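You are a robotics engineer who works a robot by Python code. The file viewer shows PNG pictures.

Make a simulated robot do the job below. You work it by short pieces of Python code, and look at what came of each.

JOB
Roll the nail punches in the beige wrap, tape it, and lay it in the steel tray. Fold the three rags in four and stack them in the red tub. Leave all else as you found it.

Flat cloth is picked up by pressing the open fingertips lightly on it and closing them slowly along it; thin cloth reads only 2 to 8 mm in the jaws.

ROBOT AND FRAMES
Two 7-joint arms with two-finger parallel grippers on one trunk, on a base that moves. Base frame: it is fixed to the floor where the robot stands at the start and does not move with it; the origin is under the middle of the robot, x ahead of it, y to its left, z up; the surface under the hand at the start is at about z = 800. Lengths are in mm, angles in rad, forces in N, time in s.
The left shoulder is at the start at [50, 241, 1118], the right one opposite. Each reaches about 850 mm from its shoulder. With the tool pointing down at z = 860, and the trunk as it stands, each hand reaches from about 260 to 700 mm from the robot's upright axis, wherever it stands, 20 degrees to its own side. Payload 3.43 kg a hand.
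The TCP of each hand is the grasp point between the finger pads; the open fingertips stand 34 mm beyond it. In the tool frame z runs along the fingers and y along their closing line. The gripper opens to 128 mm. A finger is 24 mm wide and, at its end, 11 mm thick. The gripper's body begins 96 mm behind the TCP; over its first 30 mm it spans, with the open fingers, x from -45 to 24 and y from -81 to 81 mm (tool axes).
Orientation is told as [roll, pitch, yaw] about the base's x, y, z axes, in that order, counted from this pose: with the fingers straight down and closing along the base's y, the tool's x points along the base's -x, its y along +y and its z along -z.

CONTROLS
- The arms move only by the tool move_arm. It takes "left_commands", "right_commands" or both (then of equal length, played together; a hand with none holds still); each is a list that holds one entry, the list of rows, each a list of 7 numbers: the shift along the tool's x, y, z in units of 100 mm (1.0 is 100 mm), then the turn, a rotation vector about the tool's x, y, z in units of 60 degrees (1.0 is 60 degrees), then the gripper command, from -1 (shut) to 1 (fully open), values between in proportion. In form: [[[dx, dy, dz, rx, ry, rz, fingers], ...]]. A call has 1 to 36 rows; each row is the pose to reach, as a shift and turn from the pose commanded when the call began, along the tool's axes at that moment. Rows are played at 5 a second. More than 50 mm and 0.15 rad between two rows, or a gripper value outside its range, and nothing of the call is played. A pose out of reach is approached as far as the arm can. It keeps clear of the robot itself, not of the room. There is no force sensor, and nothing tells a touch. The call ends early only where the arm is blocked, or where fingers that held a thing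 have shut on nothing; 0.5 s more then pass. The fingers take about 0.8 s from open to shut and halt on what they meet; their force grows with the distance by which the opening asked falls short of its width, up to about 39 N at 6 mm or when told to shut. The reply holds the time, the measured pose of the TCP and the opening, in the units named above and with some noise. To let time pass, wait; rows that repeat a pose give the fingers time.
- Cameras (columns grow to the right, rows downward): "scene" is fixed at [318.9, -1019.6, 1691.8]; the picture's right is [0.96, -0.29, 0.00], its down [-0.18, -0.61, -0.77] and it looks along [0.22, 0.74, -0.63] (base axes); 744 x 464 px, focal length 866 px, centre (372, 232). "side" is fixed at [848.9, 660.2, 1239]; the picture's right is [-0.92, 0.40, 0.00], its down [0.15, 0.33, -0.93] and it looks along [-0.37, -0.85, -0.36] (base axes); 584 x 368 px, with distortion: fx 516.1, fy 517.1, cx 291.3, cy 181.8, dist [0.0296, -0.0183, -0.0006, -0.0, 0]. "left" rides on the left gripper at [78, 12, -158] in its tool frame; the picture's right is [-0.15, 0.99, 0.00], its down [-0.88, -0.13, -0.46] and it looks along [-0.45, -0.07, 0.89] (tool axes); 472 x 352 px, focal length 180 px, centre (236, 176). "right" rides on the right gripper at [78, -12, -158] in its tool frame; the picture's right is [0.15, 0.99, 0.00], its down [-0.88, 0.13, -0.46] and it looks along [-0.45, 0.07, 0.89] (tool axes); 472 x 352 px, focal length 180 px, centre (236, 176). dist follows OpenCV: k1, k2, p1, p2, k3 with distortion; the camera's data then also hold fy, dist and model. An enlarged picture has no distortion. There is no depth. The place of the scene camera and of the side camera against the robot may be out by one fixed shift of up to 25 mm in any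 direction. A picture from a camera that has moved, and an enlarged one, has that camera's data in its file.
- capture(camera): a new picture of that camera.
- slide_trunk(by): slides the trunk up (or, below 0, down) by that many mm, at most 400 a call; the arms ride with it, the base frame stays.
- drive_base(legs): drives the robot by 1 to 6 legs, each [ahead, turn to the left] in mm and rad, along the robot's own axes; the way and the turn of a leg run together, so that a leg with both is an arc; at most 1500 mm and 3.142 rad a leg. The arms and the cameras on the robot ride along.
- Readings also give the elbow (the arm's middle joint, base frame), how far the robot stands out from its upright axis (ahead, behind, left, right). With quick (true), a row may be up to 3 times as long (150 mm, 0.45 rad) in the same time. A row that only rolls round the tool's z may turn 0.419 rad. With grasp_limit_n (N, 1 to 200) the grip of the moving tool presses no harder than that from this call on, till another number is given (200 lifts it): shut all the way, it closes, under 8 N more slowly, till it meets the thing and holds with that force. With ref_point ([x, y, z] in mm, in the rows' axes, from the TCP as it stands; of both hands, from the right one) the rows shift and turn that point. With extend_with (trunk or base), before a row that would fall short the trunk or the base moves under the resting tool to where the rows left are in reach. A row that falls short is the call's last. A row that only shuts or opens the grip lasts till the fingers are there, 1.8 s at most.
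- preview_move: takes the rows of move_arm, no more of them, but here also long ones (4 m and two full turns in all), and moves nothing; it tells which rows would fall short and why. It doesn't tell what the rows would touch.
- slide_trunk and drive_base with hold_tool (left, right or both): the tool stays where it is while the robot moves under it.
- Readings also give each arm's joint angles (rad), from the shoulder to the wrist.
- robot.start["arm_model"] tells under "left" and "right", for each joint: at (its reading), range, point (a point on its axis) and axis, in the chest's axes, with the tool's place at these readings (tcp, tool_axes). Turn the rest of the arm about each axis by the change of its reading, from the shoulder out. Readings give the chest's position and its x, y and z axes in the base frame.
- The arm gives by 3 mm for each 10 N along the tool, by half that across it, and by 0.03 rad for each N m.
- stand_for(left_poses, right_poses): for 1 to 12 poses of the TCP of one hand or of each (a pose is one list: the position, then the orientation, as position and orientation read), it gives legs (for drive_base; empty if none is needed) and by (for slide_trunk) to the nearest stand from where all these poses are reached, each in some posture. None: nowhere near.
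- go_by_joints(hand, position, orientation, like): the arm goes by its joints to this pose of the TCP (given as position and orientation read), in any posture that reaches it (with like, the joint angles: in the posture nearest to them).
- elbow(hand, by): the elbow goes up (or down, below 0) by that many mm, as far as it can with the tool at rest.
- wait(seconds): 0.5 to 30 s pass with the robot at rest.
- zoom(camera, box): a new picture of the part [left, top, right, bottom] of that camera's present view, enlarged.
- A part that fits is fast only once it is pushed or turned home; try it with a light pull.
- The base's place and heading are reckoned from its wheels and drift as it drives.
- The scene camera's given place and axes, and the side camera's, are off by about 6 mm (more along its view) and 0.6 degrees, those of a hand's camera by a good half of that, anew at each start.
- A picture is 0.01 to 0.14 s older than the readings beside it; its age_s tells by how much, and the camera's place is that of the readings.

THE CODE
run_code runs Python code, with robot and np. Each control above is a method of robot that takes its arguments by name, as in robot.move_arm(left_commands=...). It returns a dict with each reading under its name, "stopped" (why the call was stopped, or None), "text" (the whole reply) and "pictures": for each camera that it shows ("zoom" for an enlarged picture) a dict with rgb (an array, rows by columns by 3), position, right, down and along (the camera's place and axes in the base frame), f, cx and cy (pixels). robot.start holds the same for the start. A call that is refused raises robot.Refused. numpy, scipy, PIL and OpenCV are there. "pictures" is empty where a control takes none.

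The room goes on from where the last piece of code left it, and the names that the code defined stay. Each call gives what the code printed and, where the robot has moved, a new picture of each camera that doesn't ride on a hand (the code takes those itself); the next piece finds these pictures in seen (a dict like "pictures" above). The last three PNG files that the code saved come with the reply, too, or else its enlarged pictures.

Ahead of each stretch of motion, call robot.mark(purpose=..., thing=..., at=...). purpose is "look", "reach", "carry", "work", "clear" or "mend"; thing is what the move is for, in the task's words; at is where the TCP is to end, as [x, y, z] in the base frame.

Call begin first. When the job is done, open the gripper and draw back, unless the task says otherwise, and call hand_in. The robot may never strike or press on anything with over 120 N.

Request:
begin()

```text
The code runs in /workdir/runs/start0.
t: 0.0
left_position: [507.6, 270.2, 1135.7]
left_orientation: [0.0, 0.0, 0.0]
left_finger_gap: 128.2
left_joint angles: [2.375, 0.581, -2.121, 1.213, -0.948, 1.759, -2.637]
left_elbow: [244.0, 397.0, 1304.0]
right_position: [415.3, -146.4, 1126.6]
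right_orientation: [0.0, 0.0, 0.0]
right_finger_gap: 128.2
right_joint angles: [2.363, 0.557, -1.85, 1.62, -0.906, 1.71, -2.128]
right_elbow: [246.0, -389.0, 1308.9]
trunk travel left (down, up): [-289.0, 112.0]
robot x, y, heading: [-0.8, 0.4, 0.001]
stands out: [550.0, 280.0, 470.0, 460.0]
chest position: [-0.0, -0.0, 1118.1]
chest axes: [[1.0, 0.0, 0.0], [0.0, 1.0, 0.0], [0.0, 0.0, 1.0]]
at 0 s; pictures: scene, side
```

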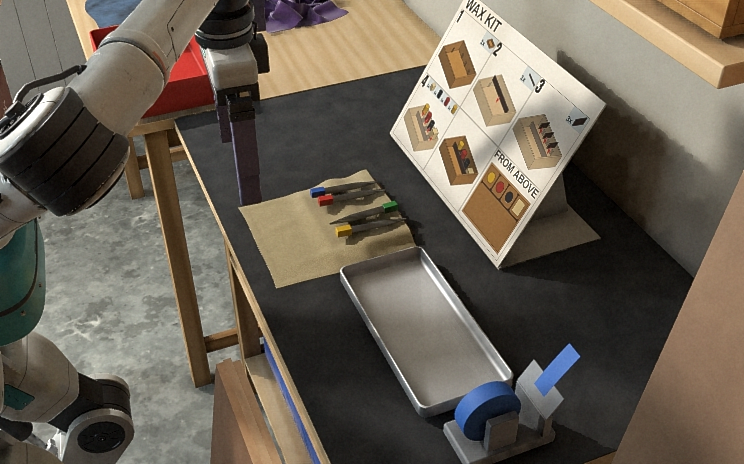

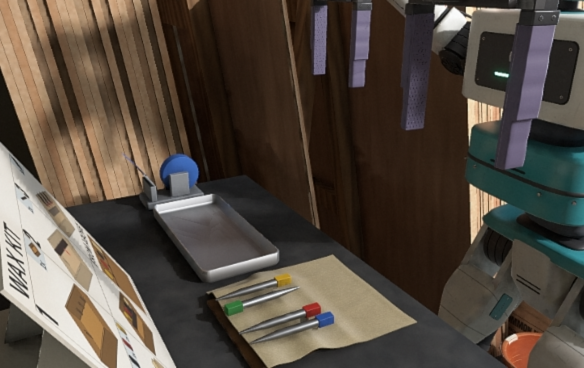

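```python
from PIL import Image
import cv2, json
print({k:v for k,v in robot.start.items() if k not in ('pictures','text')})
def save(p,name,scale=1):
    im=Image.fromarray(p['rgb'] if isinstance(p,dict) else p)
    if scale!=1: im=im.resize((int(im.width*scale),int(im.height*scale)),Image.LANCZOS)
    im.save(name)
L=robot.capture(camera='left')['pictures']['left']; R=robot.capture(camera='right')['pictures']['right']
save(L,'L.png',2); save(R,'R.png',2)
print({k:v for k,v in L.items() if k!='rgb'})
print({k:v for k,v in R.items() if k!='rgb'})
```

```text
{'stopped': None, 't': 0.0, 'left_position': [507.6, 270.2, 1135.7], 'left_orientation': [0.0, 0.0, 0.0], 'left_finger_gap': 128.2, 'left_joint angles': [2.375, 0.581, -2.121, 1.213, -0.948, 1.759, -2.637], 'left_elbow': [244.0, 397.0, 1304.0], 'right_position': [415.3, -146.4, 1126.6], 'right_orientation': [0.0, 0.0, 0.0], 'right_finger_gap': 128.2, 'right_joint angles': [2.363, 0.557, -1.85, 1.62, -0.906, 1.71, -2.128], 'right_elbow': [246.0, -389.0, 1308.9], 'trunk travel left (down, up)': [-289.0, 112.0], 'robot x, y, heading': [-0.8, 0.4, 0.001], 'stands out': [550.0, 280.0, 470.0, 460.0], 'chest position': [-0.0, -0.0, 1118.1], 'chest axes': [[1.0, 0.0, 0.0], [0.0, 1.0, 0.0], [0.0, 0.0, 1.0]], 'arm_model': {'left': {'at': [2.37487, 0.58189, -2.12092, 1.21231, -0.94806, 1.75964, -2.63702], 'range': [[-1.15192, 2.96706], [-0.40143, 2.56563], [-2.56563, 2.56563], [0.03491, 2.51327], [-2.86234, 2.86234], [-2.00713, 2.00713], [-3.00197, 3.00197]], 'point': [[50.0, 176.7, 0.0], [50.0, 241.1, 0.0], [103.9, 292.3, 56.0], [243.7, 397.3, 186.0], [332.2, 367.0, 215.5], [507.7, 270.3, 253.7], [507.7, 270.3, 198.7]], 'axis': [[0.0, -1.0, 0.0], [-0.7202, 0.0, 0.6938], [-0.5796, -0.5496, -0.6017], [0.4146, 0.4368, -0.7983],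 [-0.8603, 0.4741, -0.1874], [0.4827, 0.8758, -0.0007], [0.0006, 0.0004, 1.0]], 'slides': [False, False, False, False, False, False, False], 'tcp': [507.6, 270.2, 17.7], 'tool_axes': [[-1.0, -0.0008, 0.0006], [-0.0008, 1.0, -0.0004], [-0.0006, -0.0004, -1.0]]}, 'right': {'at': [2.36335, 0.55746, -1.85022, 1.62001, -0.90495, 1.71007, -2.12808], 'range': [[-1.15192, 2.96706], [-0.40143, 2.56563], [-2.56563, 2.56563], [0.03491, 2.51327], [-2.86234, 2.86234], [-2.00713, 2.00713], [-3.00197, 3.00197]], 'point': [[50.0, -176.8, 0.0], [50.0, -241.2, 0.0], [105.4, -290.3, 56.2], [245.8, -388.8, 190.7], [308.5, -317.9, 216.3], [415.2, -146.4, 244.5], [415.2, -146.4, 189.5]], 'axis': [[0.0, -1.0, 0.0], [0.7121, 0.0, -0.702], [0.5958, -0.529, 0.6044], [-0.5821, 0.2341, 0.7787], [0.5234, 0.8407, 0.1385], [-0.8489, 0.5285, -0.0003], [0.0001, -0.0004, -1.0]], 'slides': [False, False, False, False, False, False, False], 'tcp': [415.2, -146.4, 8.5], 'tool_axes': [[-1.0, -0.0003, -0.0001], [-0.0003, 1.0, -0.0004], [0.0001, -0.0004, -1.0]]}}}
{'position': array([ 429.3,  282.2, 1293.9]), 'right': array([ 1.442e-01,  9.895e-01, -7.000e-04]), 'down': array([ 0.8812, -0.128 ,  0.455 ]), 'along': array([ 0.4502, -0.0662, -0.8905]), 'f': 179.6, 'cx': 236.0, 'cy': 176.0, 'age_s': 0.032}
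{'position': array([ 337.8, -158.2, 1285. ]), 'right': array([-1.481e-01,  9.890e-01, -6.000e-04]), 'down': array([0.8803, 0.132 , 0.4558]), 'along': array([ 0.4508,  0.067 , -0.89  ]), 'f': 179.6, 'cx': 236.0, 'cy': 176.0, 'age_s': 0.029}
at 0 s; pictures: L.png, R.png
```

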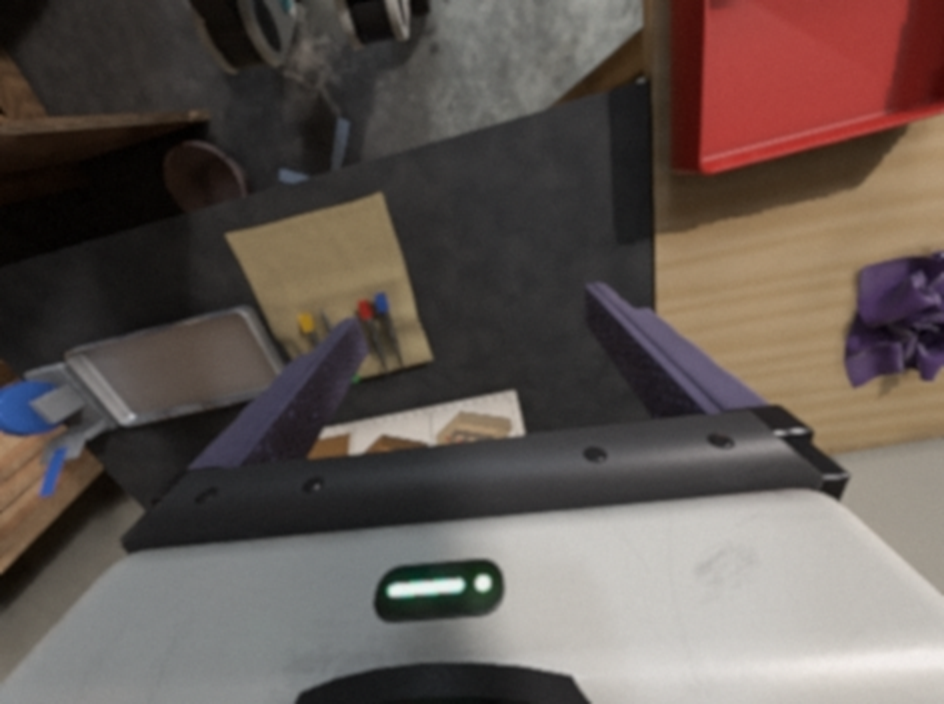

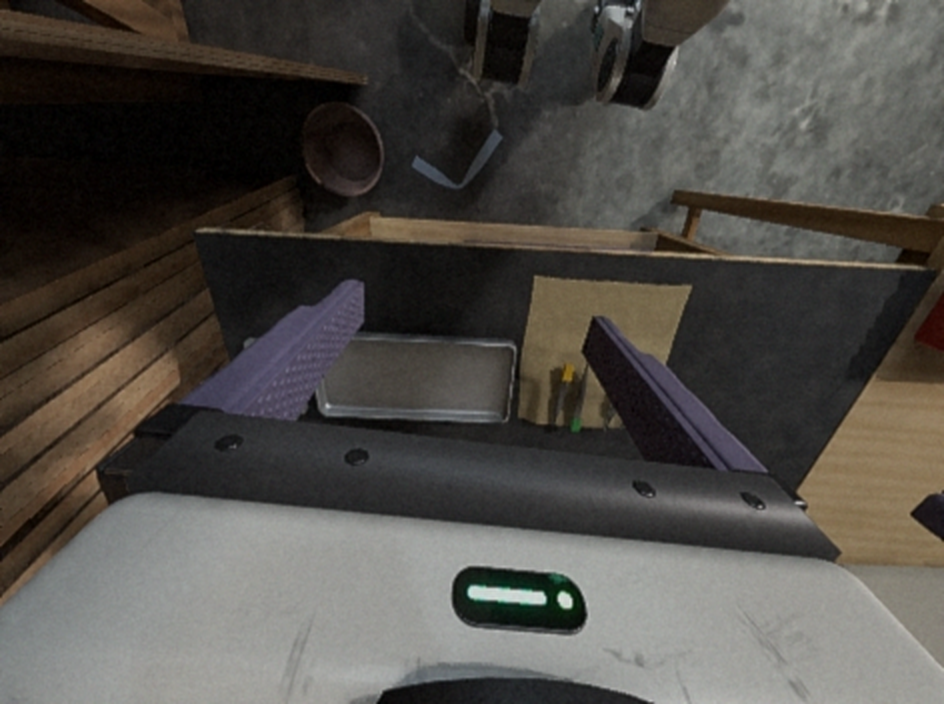

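```python
z1=robot.zoom(camera='scene',box=[220,140,460,300])['pictures']['zoom']; save(z1,'z1.png')
z2=robot.zoom(camera='scene',box=[420,320,620,464])['pictures']['zoom']; save(z2,'z2.png')
z3=robot.zoom(camera='side',box=[180,230,430,368])['pictures']['zoom']; save(z3,'z3.png')
print(z1['rgb'].shape,{k:v for k,v in z1.items() if k!='rgb'})
print({k:v for k,v in robot.start['pictures']['side'].items() if k!='rgb'})
```

```text
(464, 744, 3) {'position': array([  318.9, -1019.6,  1691.8]), 'right': array([ 0.9576, -0.288 ,  0.    ]), 'down': array([-0.1825, -0.6067, -0.7737]), 'along': array([ 0.2228,  0.7409, -0.6335]), 'f': 2510.9, 'cx': 464.8, 'cy': 266.8, 'age_s': 0.032}
{'position': array([ 848.9,  660.2, 1239. ]), 'right': array([-0.9156,  0.402 ,  0.    ]), 'down': array([ 0.1451,  0.3305, -0.9326]), 'along': array([-0.3749, -0.8539, -0.3609]), 'f': 516.1, 'cx': 291.3, 'cy': 181.8, 'fy': 517.1, 'dist': array([ 0.0296, -0.0183, -0.0006, -0.    ,  0.    ]), 'model': 'radial', 'age_s': 0.037}
at 0 s; pictures: z1.png, z2.png, z3.png
```

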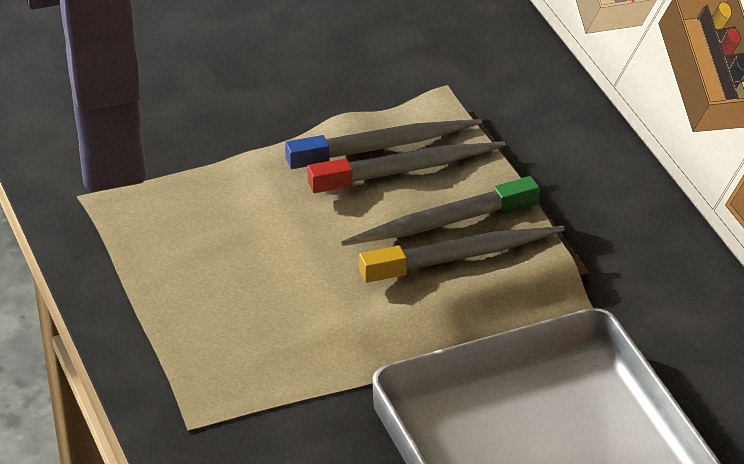

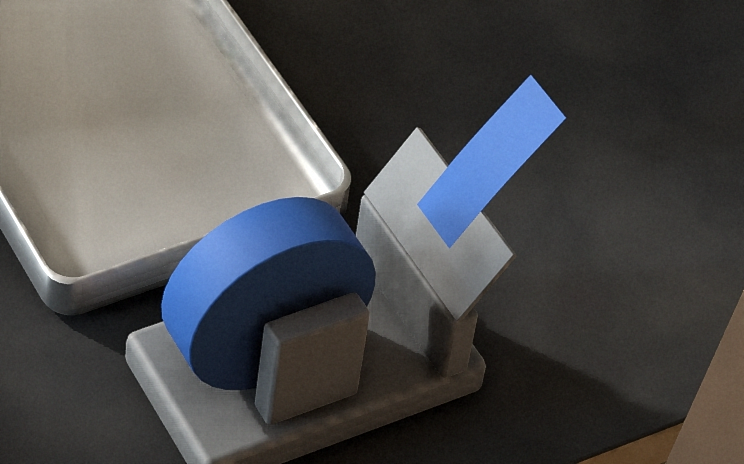

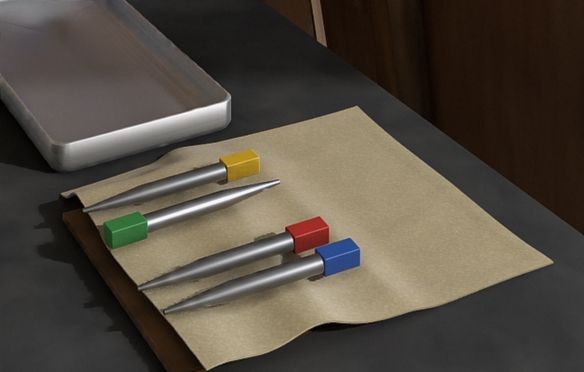

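```python
z1=robot.zoom(camera='scene',box=[340,160,440,260])['pictures']['zoom']; save(z1,'z1.png',1.5)
z2=robot.zoom(camera='side',box=[190,270,300,368])['pictures']['zoom']; save(z2,'z2.png',2)
z3=robot.zoom(camera='side',box=[110,140,230,220])['pictures']['zoom']; save(z3,'z3.png',2)
```

```text
at 0 s; pictures: z1.png, z2.png, z3.png
```

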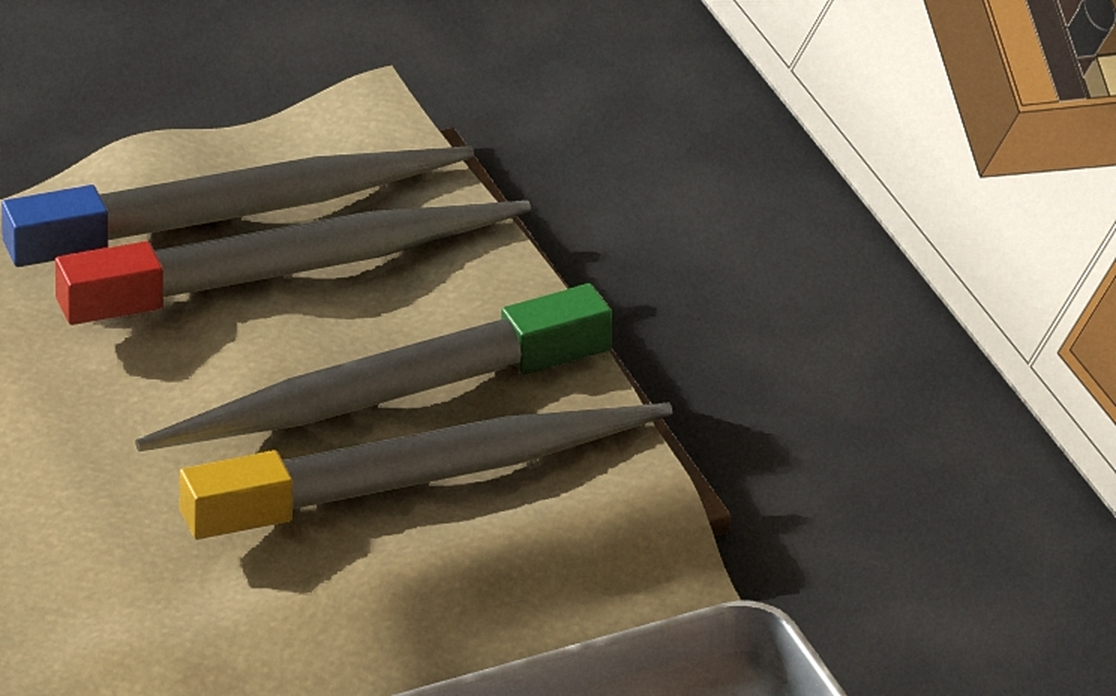

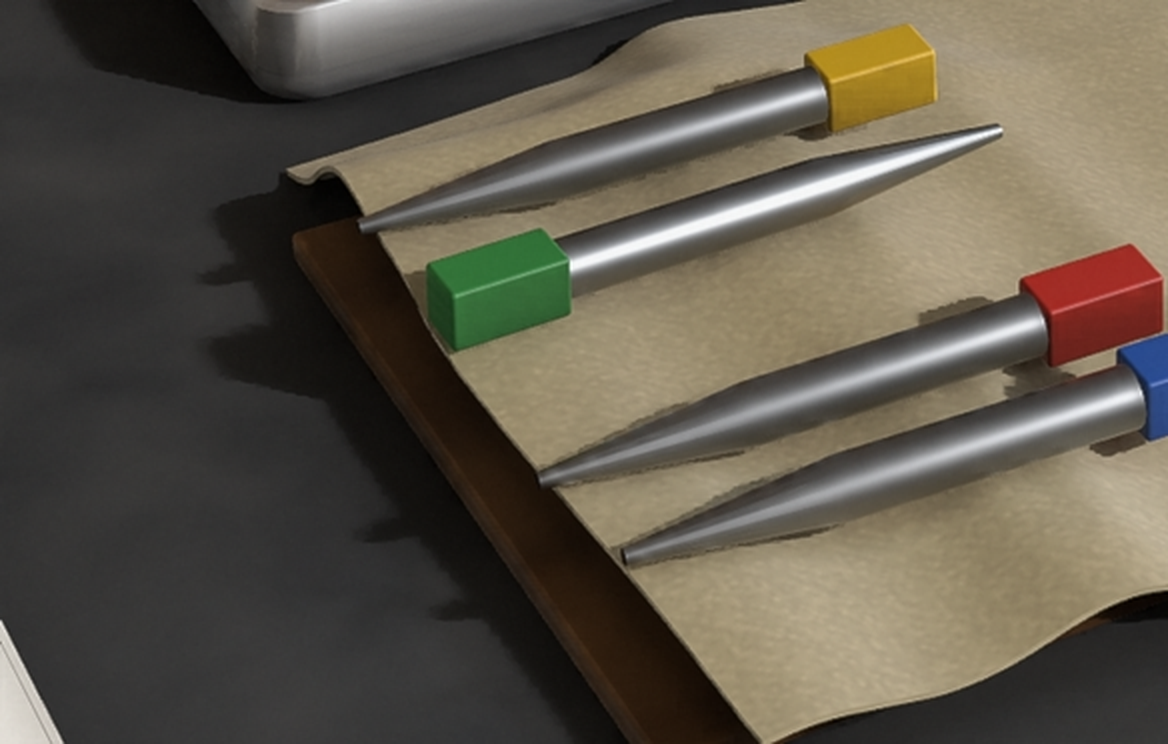

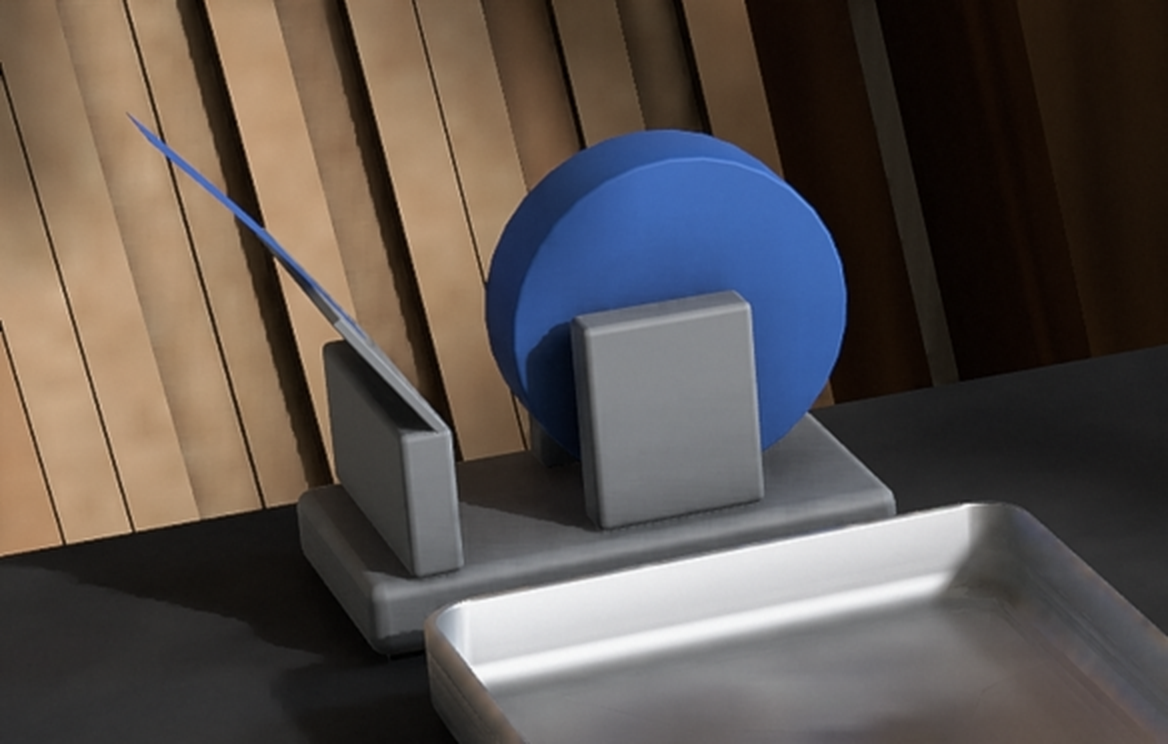

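```python
z1=robot.zoom(camera='left',box=[100,85,230,200])['pictures']['zoom']; save(z1,'z1.png',2)
z2=robot.zoom(camera='right',box=[245,125,365,225])['pictures']['zoom']; save(z2,'z2.png',2)
z3=robot.zoom(camera='scene',box=[60,0,400,150])['pictures']['zoom']; save(z3,'z3.png',1.5)
```

```text
at 0 s; pictures: z1.png, z2.png, z3.png
```

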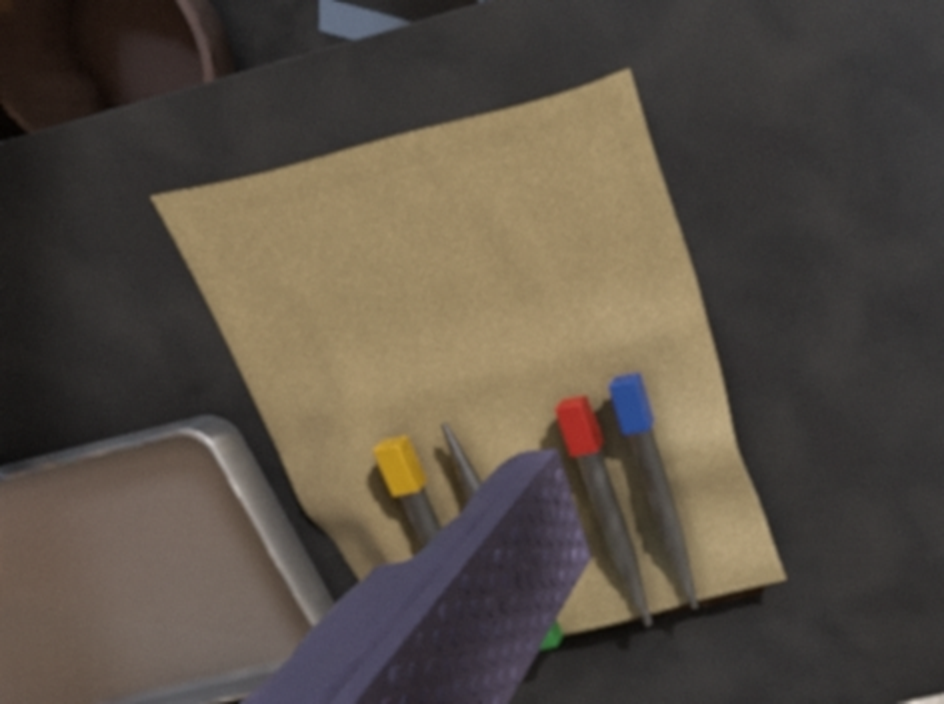

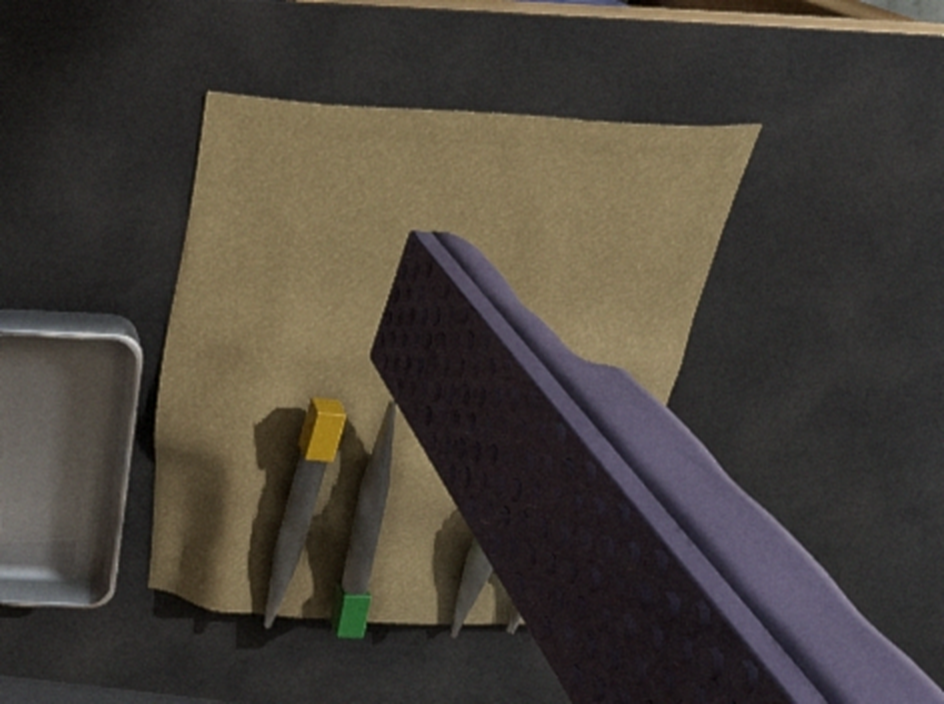

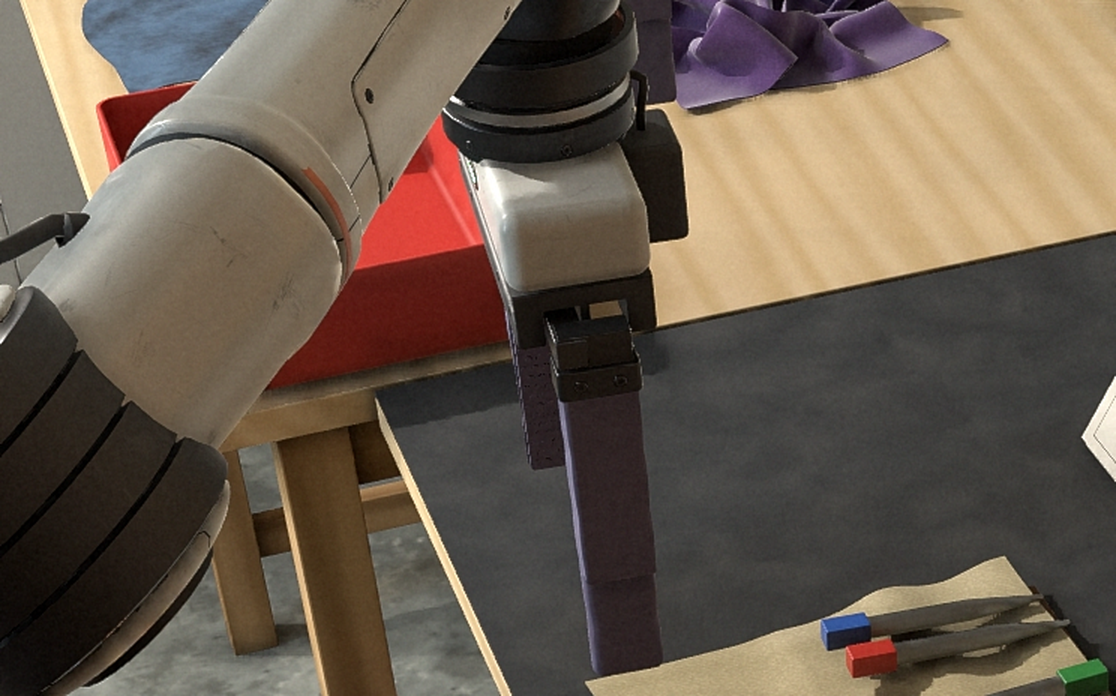

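```python
def ray(p,u,v):
    fy=p.get('fy',p['f'])
    x=(u-p['cx'])/p['f']; y=(v-p['cy'])/fy
    if 'dist' in p and p['dist'] is not None:
        K=np.array([[p['f'],0,p['cx']],[0,fy,p['cy']],[0,0,1]])
        x,y=cv2.undistortPoints(np.array([[[u,v]]],float),K,np.array(p['dist'],float))[0,0]
    d=np.array(p['along'])+x*np.array(p['right'])+y*np.array(p['down'])
    return np.array(p['position'],float),d/np.linalg.norm(d)
def onz(p,u,v,z=800):
    o,d=ray(p,u,v); return o+d*(z-o[2])/d[2]
def tri(*obs):
    A=np.zeros((3,3));b=np.zeros(3);rs=[]
    for p,u,v in obs:
        o,d=ray(p,u,v);M=np.eye(3)-np.outer(d,d);A+=M;b+=M@o;rs.append((o,M))
    X=np.linalg.solve(A,b)
    return X.round(1),[round(float(np.linalg.norm(M@(X-o))),1) for o,M in rs]
def proj(p,X):
    X=np.array(X,float)-np.array(p['position'])
    z=X@np.array(p['along']);x=X@np.array(p['right'])/z;y=X@np.array(p['down'])/z
    if 'dist' in p and p['dist'] is not None:
        k1,k2,p1,p2,k3=p['dist'];r2=x*x+y*y;s=1+k1*r2+k2*r2*r2+k3*r2**3
        x,y=x*s+2*p1*x*y+p2*(r2+2*x*x),y*s+p1*(r2+2*y*y)+2*p2*x*y
    return np.stack([p['cx']+p['f']*x,p['cy']+p.get('fy',p['f'])*y],-1)
def Z(cam,box):
    return robot.zoom(camera=cam,box=list(box))['pictures']['zoom']
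S=Z('scene',[220,140,460,300]); D=Z('side',[180,230,430,368]); Lz=Z('left',[100,85,230,200]); Rz=Z('right',[245,125,365,225])
pts={
'near-left':[(S,78,196),(D,553,263),(Lz,629/2,68/2),(Rz,761/2,124/2)],
'near-right':[(S,189,430),(D,357,106),(Lz,151/2,197/2),(Rz,208/2,91/2)],
'far-left':[(S,447,85),(D,207,370),(Lz,787/2,579/2)],
'far-right':[(D,61,193),(Rz,149/2,587/2)],
'yellowtip':[(S,564,229),(D,84,210),(Rz,268/2,627/2)],
'redtip':[(S,505,144),(D,138,288),(Lz,648/2,624/2),(Rz,455/2,635/2)],
'bluetip':[(S,482,121),(D,165,312),(Lz,694/2,607/2),(Rz,511/2,632/2)],
'greentip':[(S,342,243),(D,280,182),(Lz,446/2,425/2),(Rz,392/2,404/2)],
}
for k,o in pts.items():
    print(k,tri(*o), 'hands',tri(*o[2:]) if len(o)==4 else '', 'fixed', tri(*o[:2]))
    print('    ',[onz(*x,800)[:2].round(0) for x in o])
```

```text
near-left (array([438.1, 167. , 789. ]), [1.5, 2.7, 4.6, 3.9]) hands (array([437.6, 165.1, 798.4]), [1.7, 1.7]) fixed (array([437.7, 168.2, 786.4]), [0.2, 0.2])
     [array([436., 150.]), array([450., 183.]), array([439., 165.]), array([436., 164.])]
near-right (array([457.9, -53.2, 790.5]), [0.5, 4.1, 5.1, 1.6]) hands (array([457.4, -53.5, 797.6]), [1.9, 1.9]) fixed (array([457.8, -50. , 788. ]), [1.0, 1.0])
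     [array([457., -63.]), array([467., -31.]), array([459., -53.]), array([455., -54.])]
far-left (array([673.7, 187.8, 806.3]), [3.1, 3.3, 5.8]) hands  fixed (array([671.8, 189.9, 804. ]), [0.5, 0.5])
     [array([673., 196.]), array([671., 185.]), array([683., 183.])]
far-right (array([695.9, -23.8, 790.8]), [2.8, 2.8]) hands  fixed (array([695.9, -23.8, 790.8]), [2.8, 2.8])
     [array([697.,  -7.]), array([692., -27.])]
yellowtip (array([694.3,  30.1, 810.1]), [2.1, 2.6, 4.2]) hands  fixed (array([692.5,  30. , 808.3]), [0.6, 0.6])
     [array([697.,  40.]), array([689.,  18.]), array([707.,  35.])]
redtip (array([687.3, 115.5, 811.9]), [3.4, 4.0, 5.6, 2.8]) hands (array([685.9, 114.2, 819.6]), [1.6, 1.6]) fixed (array([685.4, 116.7, 808.1]), [0.0, 0.0])
     [array([689., 127.]), array([682., 106.]), array([698., 107.]), array([698., 125.])]
bluetip (array([680.9, 141. , 812.1]), [3.3, 4.5, 5.6, 3.0]) hands (array([679.8, 139.2, 819.9]), [1.4, 1.4]) fixed (array([678.8, 142.6, 808.3]), [0.3, 0.3])
     [array([682., 153.]), array([675., 133.]), array([692., 133.]), array([693., 152.])]
greentip (array([570.5,  50.2, 812.8]), [2.2, 4.5, 5.2, 2.3]) hands (array([570.7,  49. , 819.4]), [1.2, 1.2]) fixed (array([568.6,  52.4, 809.7]), [0.6, 0.6])
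     [array([572.,  64.]), array([562.,  39.]), array([578.,  39.]), array([579.,  58.])]
at 0 s; pictures: 014_zoom.png, 015_zoom.png, 016_zoom.png
```

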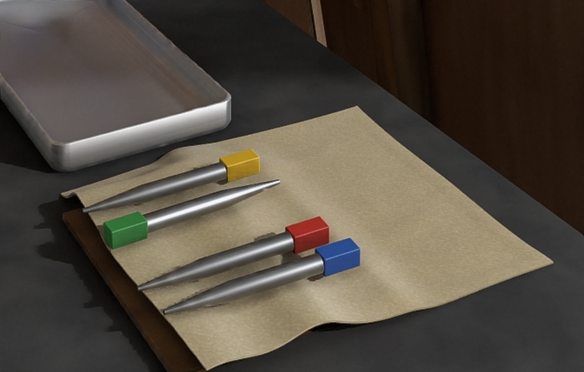

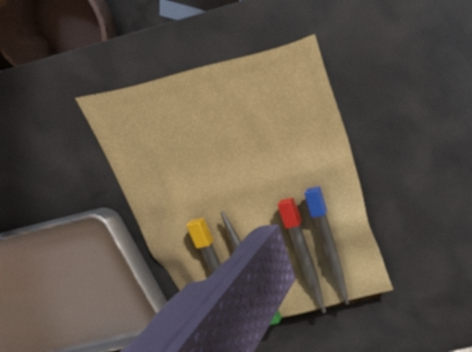

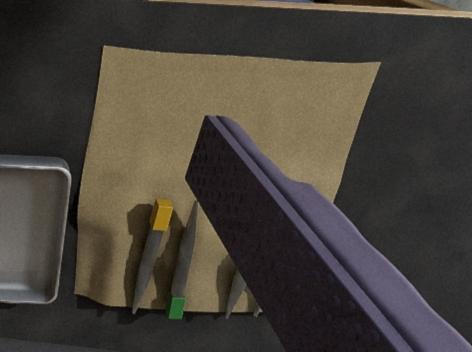

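```python
A=Z('side',[195,265,285,322]); B=Z('side',[235,315,335,368]); C=Z('scene',[360,195,450,265])
save(A,'z1.png',2);save(B,'z2.png',2);save(C,'z3.png',1.5)
```

```text
at 0 s; pictures: z1.png, z2.png, z3.png
```

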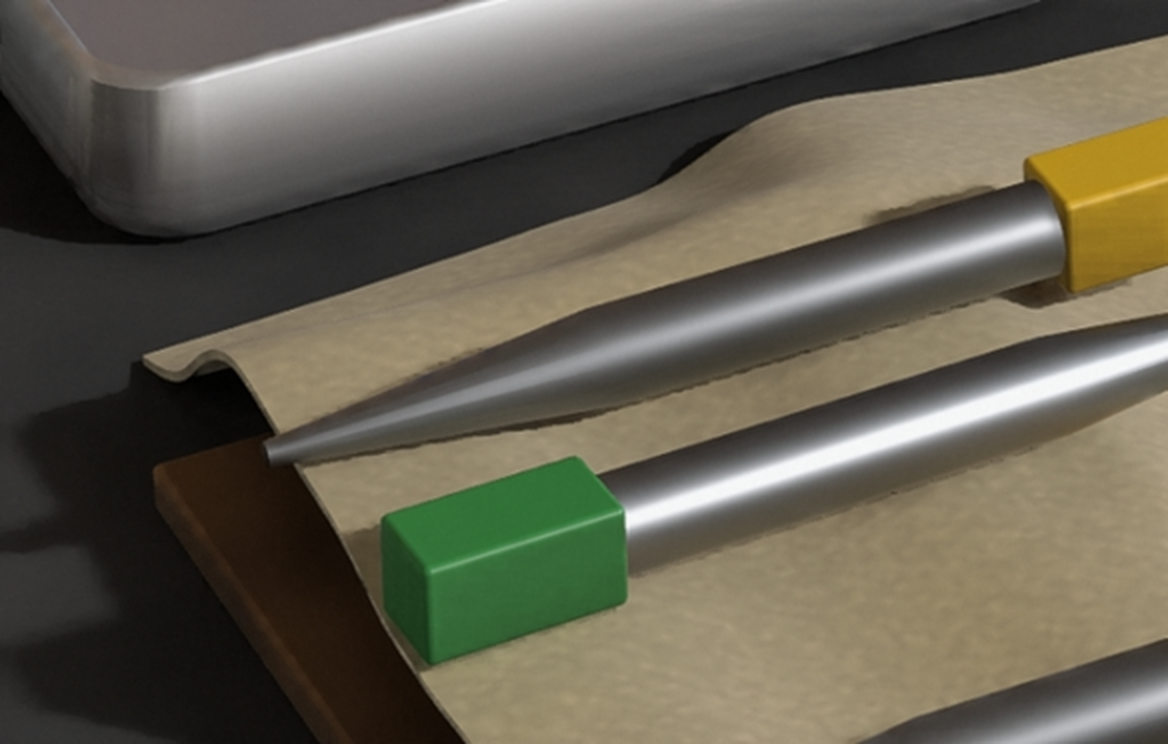

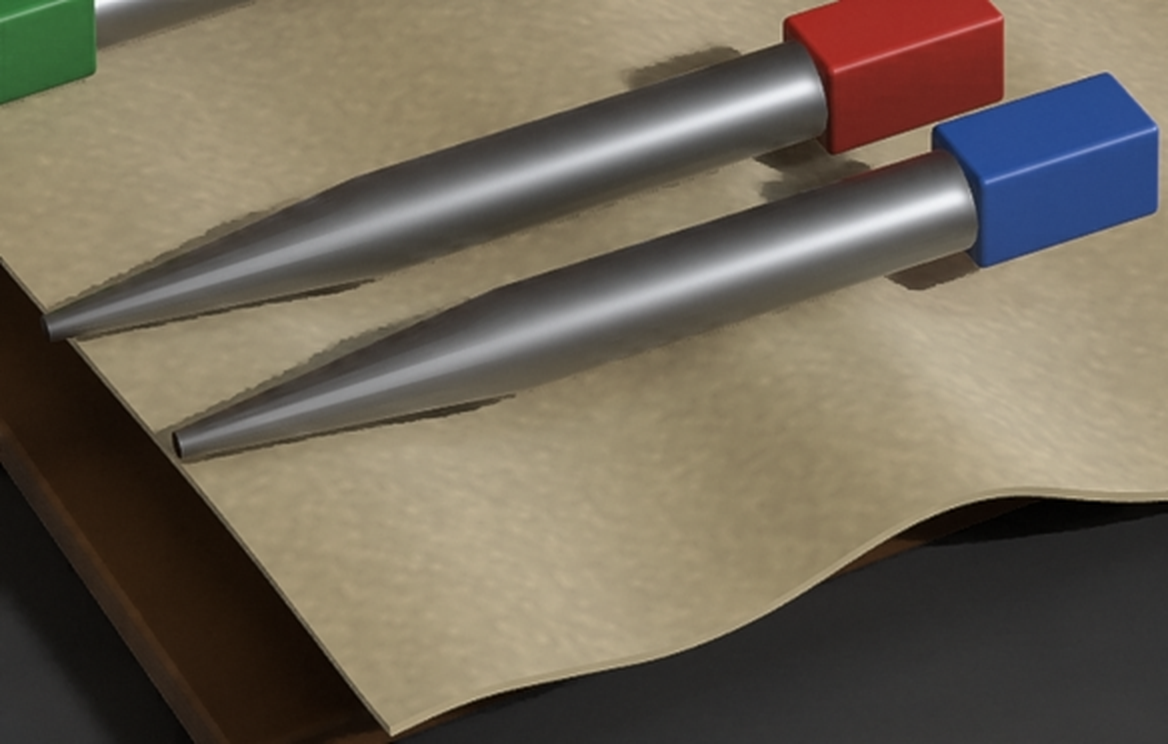

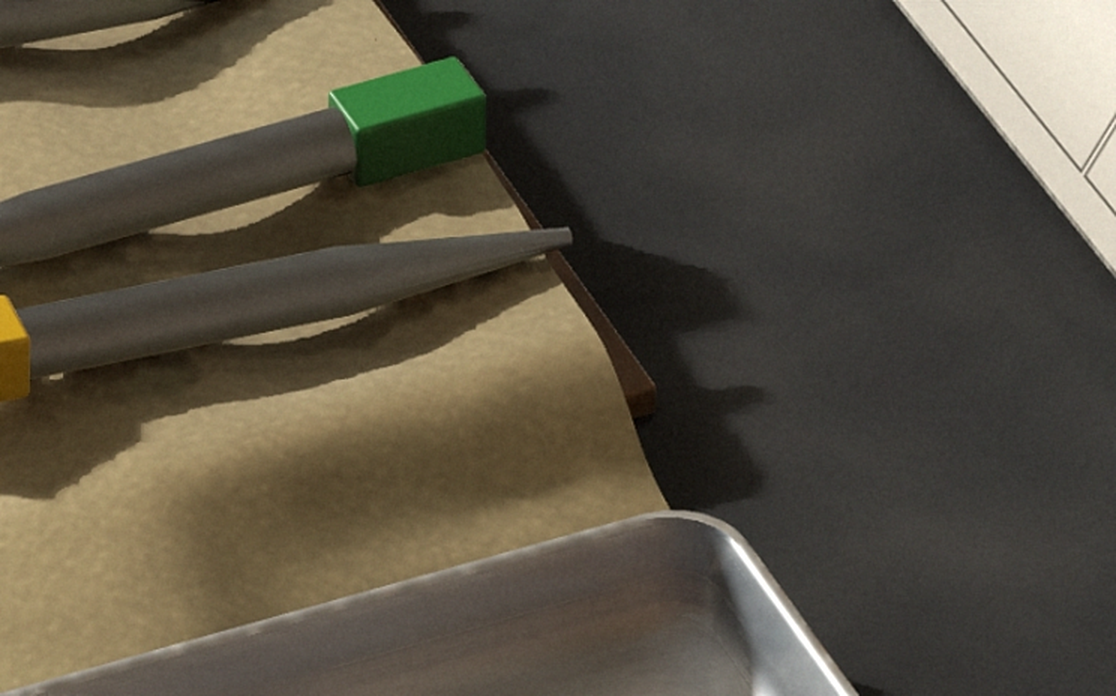

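```python
S0=robot.capture(camera='scene')['pictures']['scene']; D0=robot.capture(camera='side')['pictures']['side']
T1=Z('scene',[420,320,620,464]); T2=Z('side',[110,140,230,220]); S1=Z('scene',[340,160,440,260])
off=np.array([0,0,11.])
def t2(*o):
    X,e=tri(*o);return (X+off).round(1),e
print('board far-right top',t2((A,155/2,468/2),(C,655/1.5,390/1.5)))
print('board far-right bot',t2((A,155/2,500/2),(C,655/1.5,412/1.5)))
print('cloth far-right',onz(A,143/2,360/2,790))
print('green head top corners',t2((A,382/2,517/2),(C,485/1.5,94/1.5)),t2((A,428/2,570/2),(C,457/1.5,57/1.5)),t2((A,627/2,510/2),(C,330/1.5,93/1.5)),t2((A,578/2,457/2),(C,357/1.5,130/1.5)))
print('green bottom',t2((A,382/2,602/2),(C,485/1.5,150/1.5)))
print('blue head',t2((B,1157/2,125/2),(S1,2/1.5,200/1.5)),t2((B,1108/2,73/2),(S1,14/1.5,225/1.5)),t2((B,985/2,182/2),(S1,94/1.5,186/1.5)),t2((B,933/2,128/2),(S1,106/1.5,210/1.5)))
print('red head',t2((B,1003/2,12/2),(S1,56/1.5,258/1.5)),t2((B,833/2,65/2),(S1,149/1.5,242/1.5)),t2((B,784/2,18/2),(S1,162/1.5,268/1.5)))
print('board far-left',onz(S1,455/1.5,128/1.5,795))
print('tape tip',t2((T1,531,75),(T2,160/2,152/2)),t2((T1,566,118),(T2,127/2,113/2)))
print('ramp',t2((T1,418,127),(T2,336/2,328/2)),t2((T1,513,255),(T2,260/2,232/2)),t2((T1,363,193),(T2,447/2,430/2)))
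for nm,(u,v) in dict(a=(340,269),b=(422,246),c=(514,378),d=(420,411)).items(): print('tray',nm,onz(S0,u,v,789+22).round(0))
for nm,(u,v) in dict(a=(390,133),b=(499,268),e1=(175,120),e2=(330,463),e3=(424,66)).items(): print('poster/table',nm,onz(S0,u,v,789).round(0))
F=Z('side',[295,0,560,180]); save(F,'z1.png',2)
G=Z('scene',[180,90,300,220]); save(G,'z2.png',1.5)
```

```text
board far-right top (array([700.1,   6.2, 803.9]), [0.2, 0.2])
board far-right bot (array([700.2,   5.9, 799.4]), [0.1, 0.1])
cloth far-right [694.40449774 -20.48871637 790.        ]
green head top corners (array([688. ,  60.4, 828. ]), [0.1, 0.1]) (array([686.5,  71.6, 827.9]), [0.3, 0.3]) (array([663.3,  68.9, 827.4]), [0.3, 0.3]) (array([664.8,  57.6, 827.6]), [0.0, 0.0])
green bottom (array([688.2,  59.7, 816.7]), [0.1, 0.1])
blue head (array([559.3, 144.9, 828. ]), [0.0, 0.0]) (array([559.8, 133.8, 828.1]), [0.1, 0.1]) (array([582.2, 145.4, 827.1]), [0.3, 0.3]) (array([582.9, 134.3, 827.4]), [0.1, 0.1])
red head (array([566. , 118. , 828.3]), [0.2, 0.2]) (array([589. , 118.7, 827.7]), [0.5, 0.5]) (array([589.8, 107.7, 827.5]), [0.0, 0.0])
board far-left [682.82599711 170.94905328 795.        ]
tape tip (array([ 760.7, -383.7,  922.2]), [2.7, 2.7]) (array([ 763.4, -408.6,  923.7]), [1.7, 1.7])
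ramp (array([ 729.2, -364.1,  883. ]), [1.4, 1.4]) (array([ 735.4, -433.8,  883.8]), [1.5, 1.5]) (array([ 707.5, -367. ,  854.5]), [1.6, 1.6])
tray a [556. -61. 811.]
tray b [694. -45. 811.]
tray c [ 721. -338.  811.]
tray d [ 583. -354.  811.]
poster/table a [755. 313. 789.]
poster/table b [ 801. -106.  789.]
poster/table e1 [367. 478. 789.]
poster/table e2 [ 456. -382.  789.]
poster/table e3 [906. 543. 789.]
at 0 s; pictures: z1.png, z2.png
```

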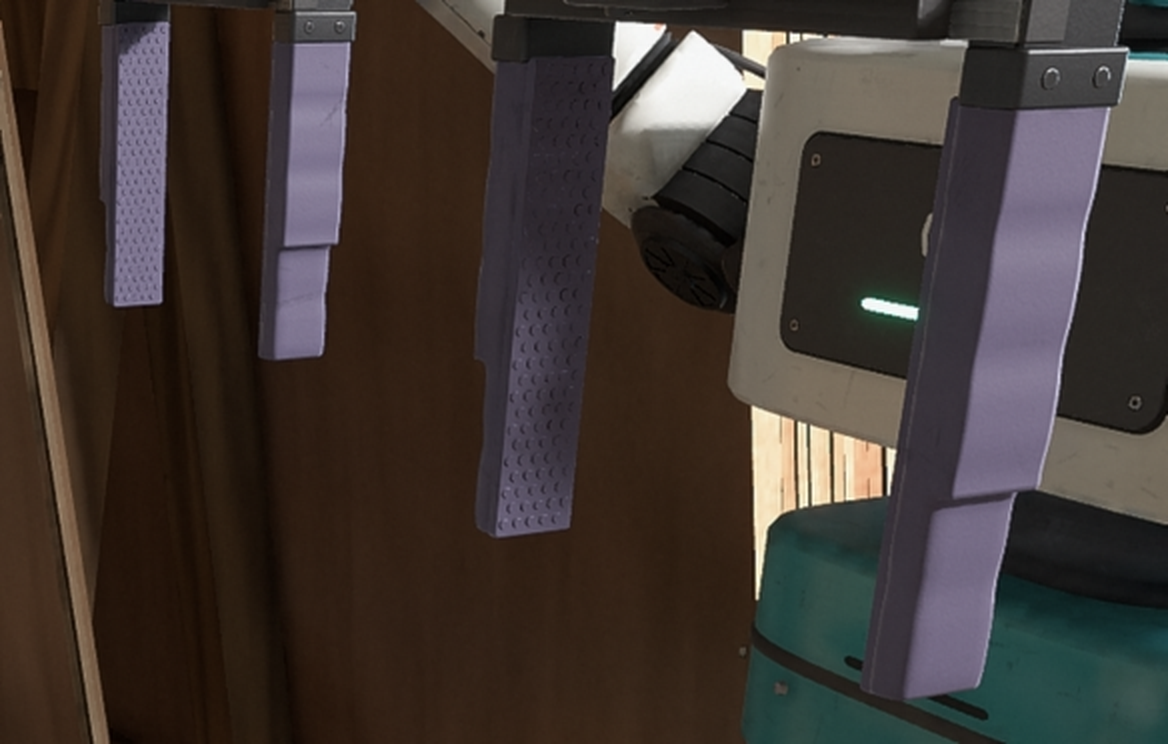

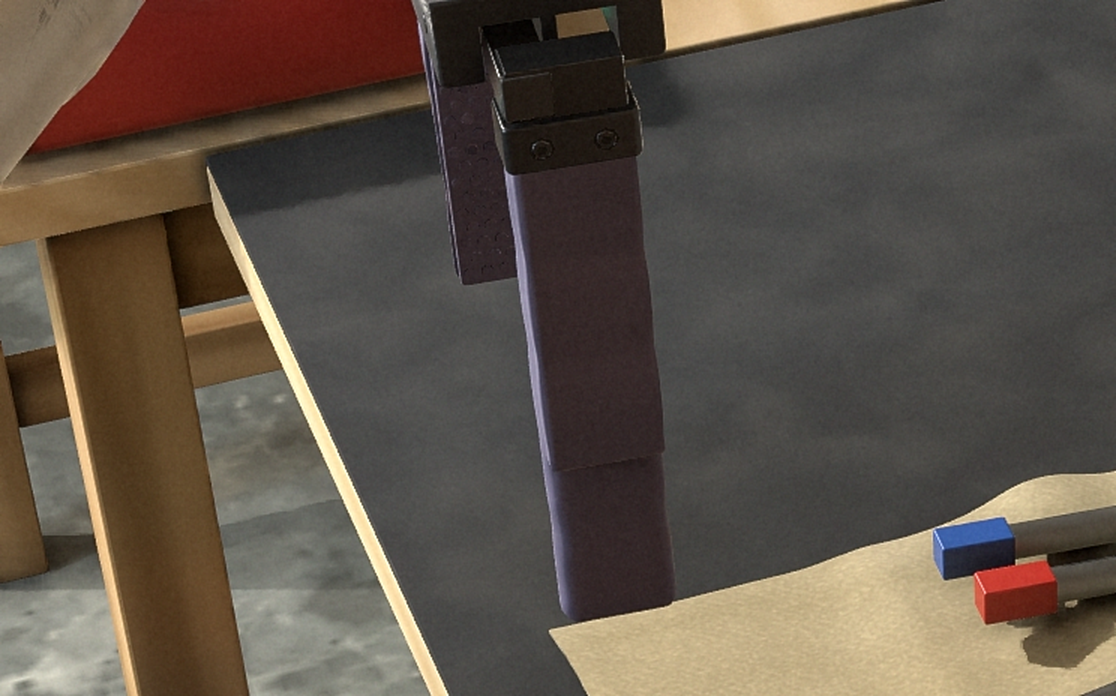

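```python
a=Z('right',[130,0,400,140]); b=Z('left',[60,0,340,130]); c=Z('scene',[0,230,340,464])
save(a,'z1.png',2);save(b,'z2.png',2);save(c,'z3.png',1.5)
for nm,o in dict(strapL=[(R,499/2,135/2),(L,343/2,120/2)],strapR=[(R,416/2,160/2),(L,281/2,174/2)],pot=[(R,343/2,150/2),(L,205/2,177/2)],panel=[(R,367/2,79/2),(L,209/2,117/2)],wheelR=[(R,505/2,85/2),(L,240/2,68/2)],wheelL=[(R,635/2,108/2),(L,375/2,44/2)]).items():
    print(nm,tri(*o))
print('table corner right',onz(R,196/2,229/2,798),'left',onz(R,935/2,270/2,798),onz(L,645/2,78/2,798))
```

```text
strapL (array([238.4, -90.4,  -9.6]), [3.0, 3.0])
strapR (array([ 348.2, -341.6,  -24.4]), [6.6, 6.6])
pot (array([ 340.1, -546.2,   51.7]), [7.5, 7.5])
panel (array([ 162.4, -500.6,  -22.8]), [9.8, 9.8])
wheelR (array([ 197.9, -119.2,  462.5]), [5.4, 5.4])
wheelL (array([195.8, 136. , 451.9]), [6.9, 6.9])
table corner right [ 460.36637823 -501.98313344  798.        ] left [366.65472554 483.90236429 798.        ] [368.19574291 485.70456769 798.        ]
at 0 s; pictures: z1.png, z2.png, z3.png
```

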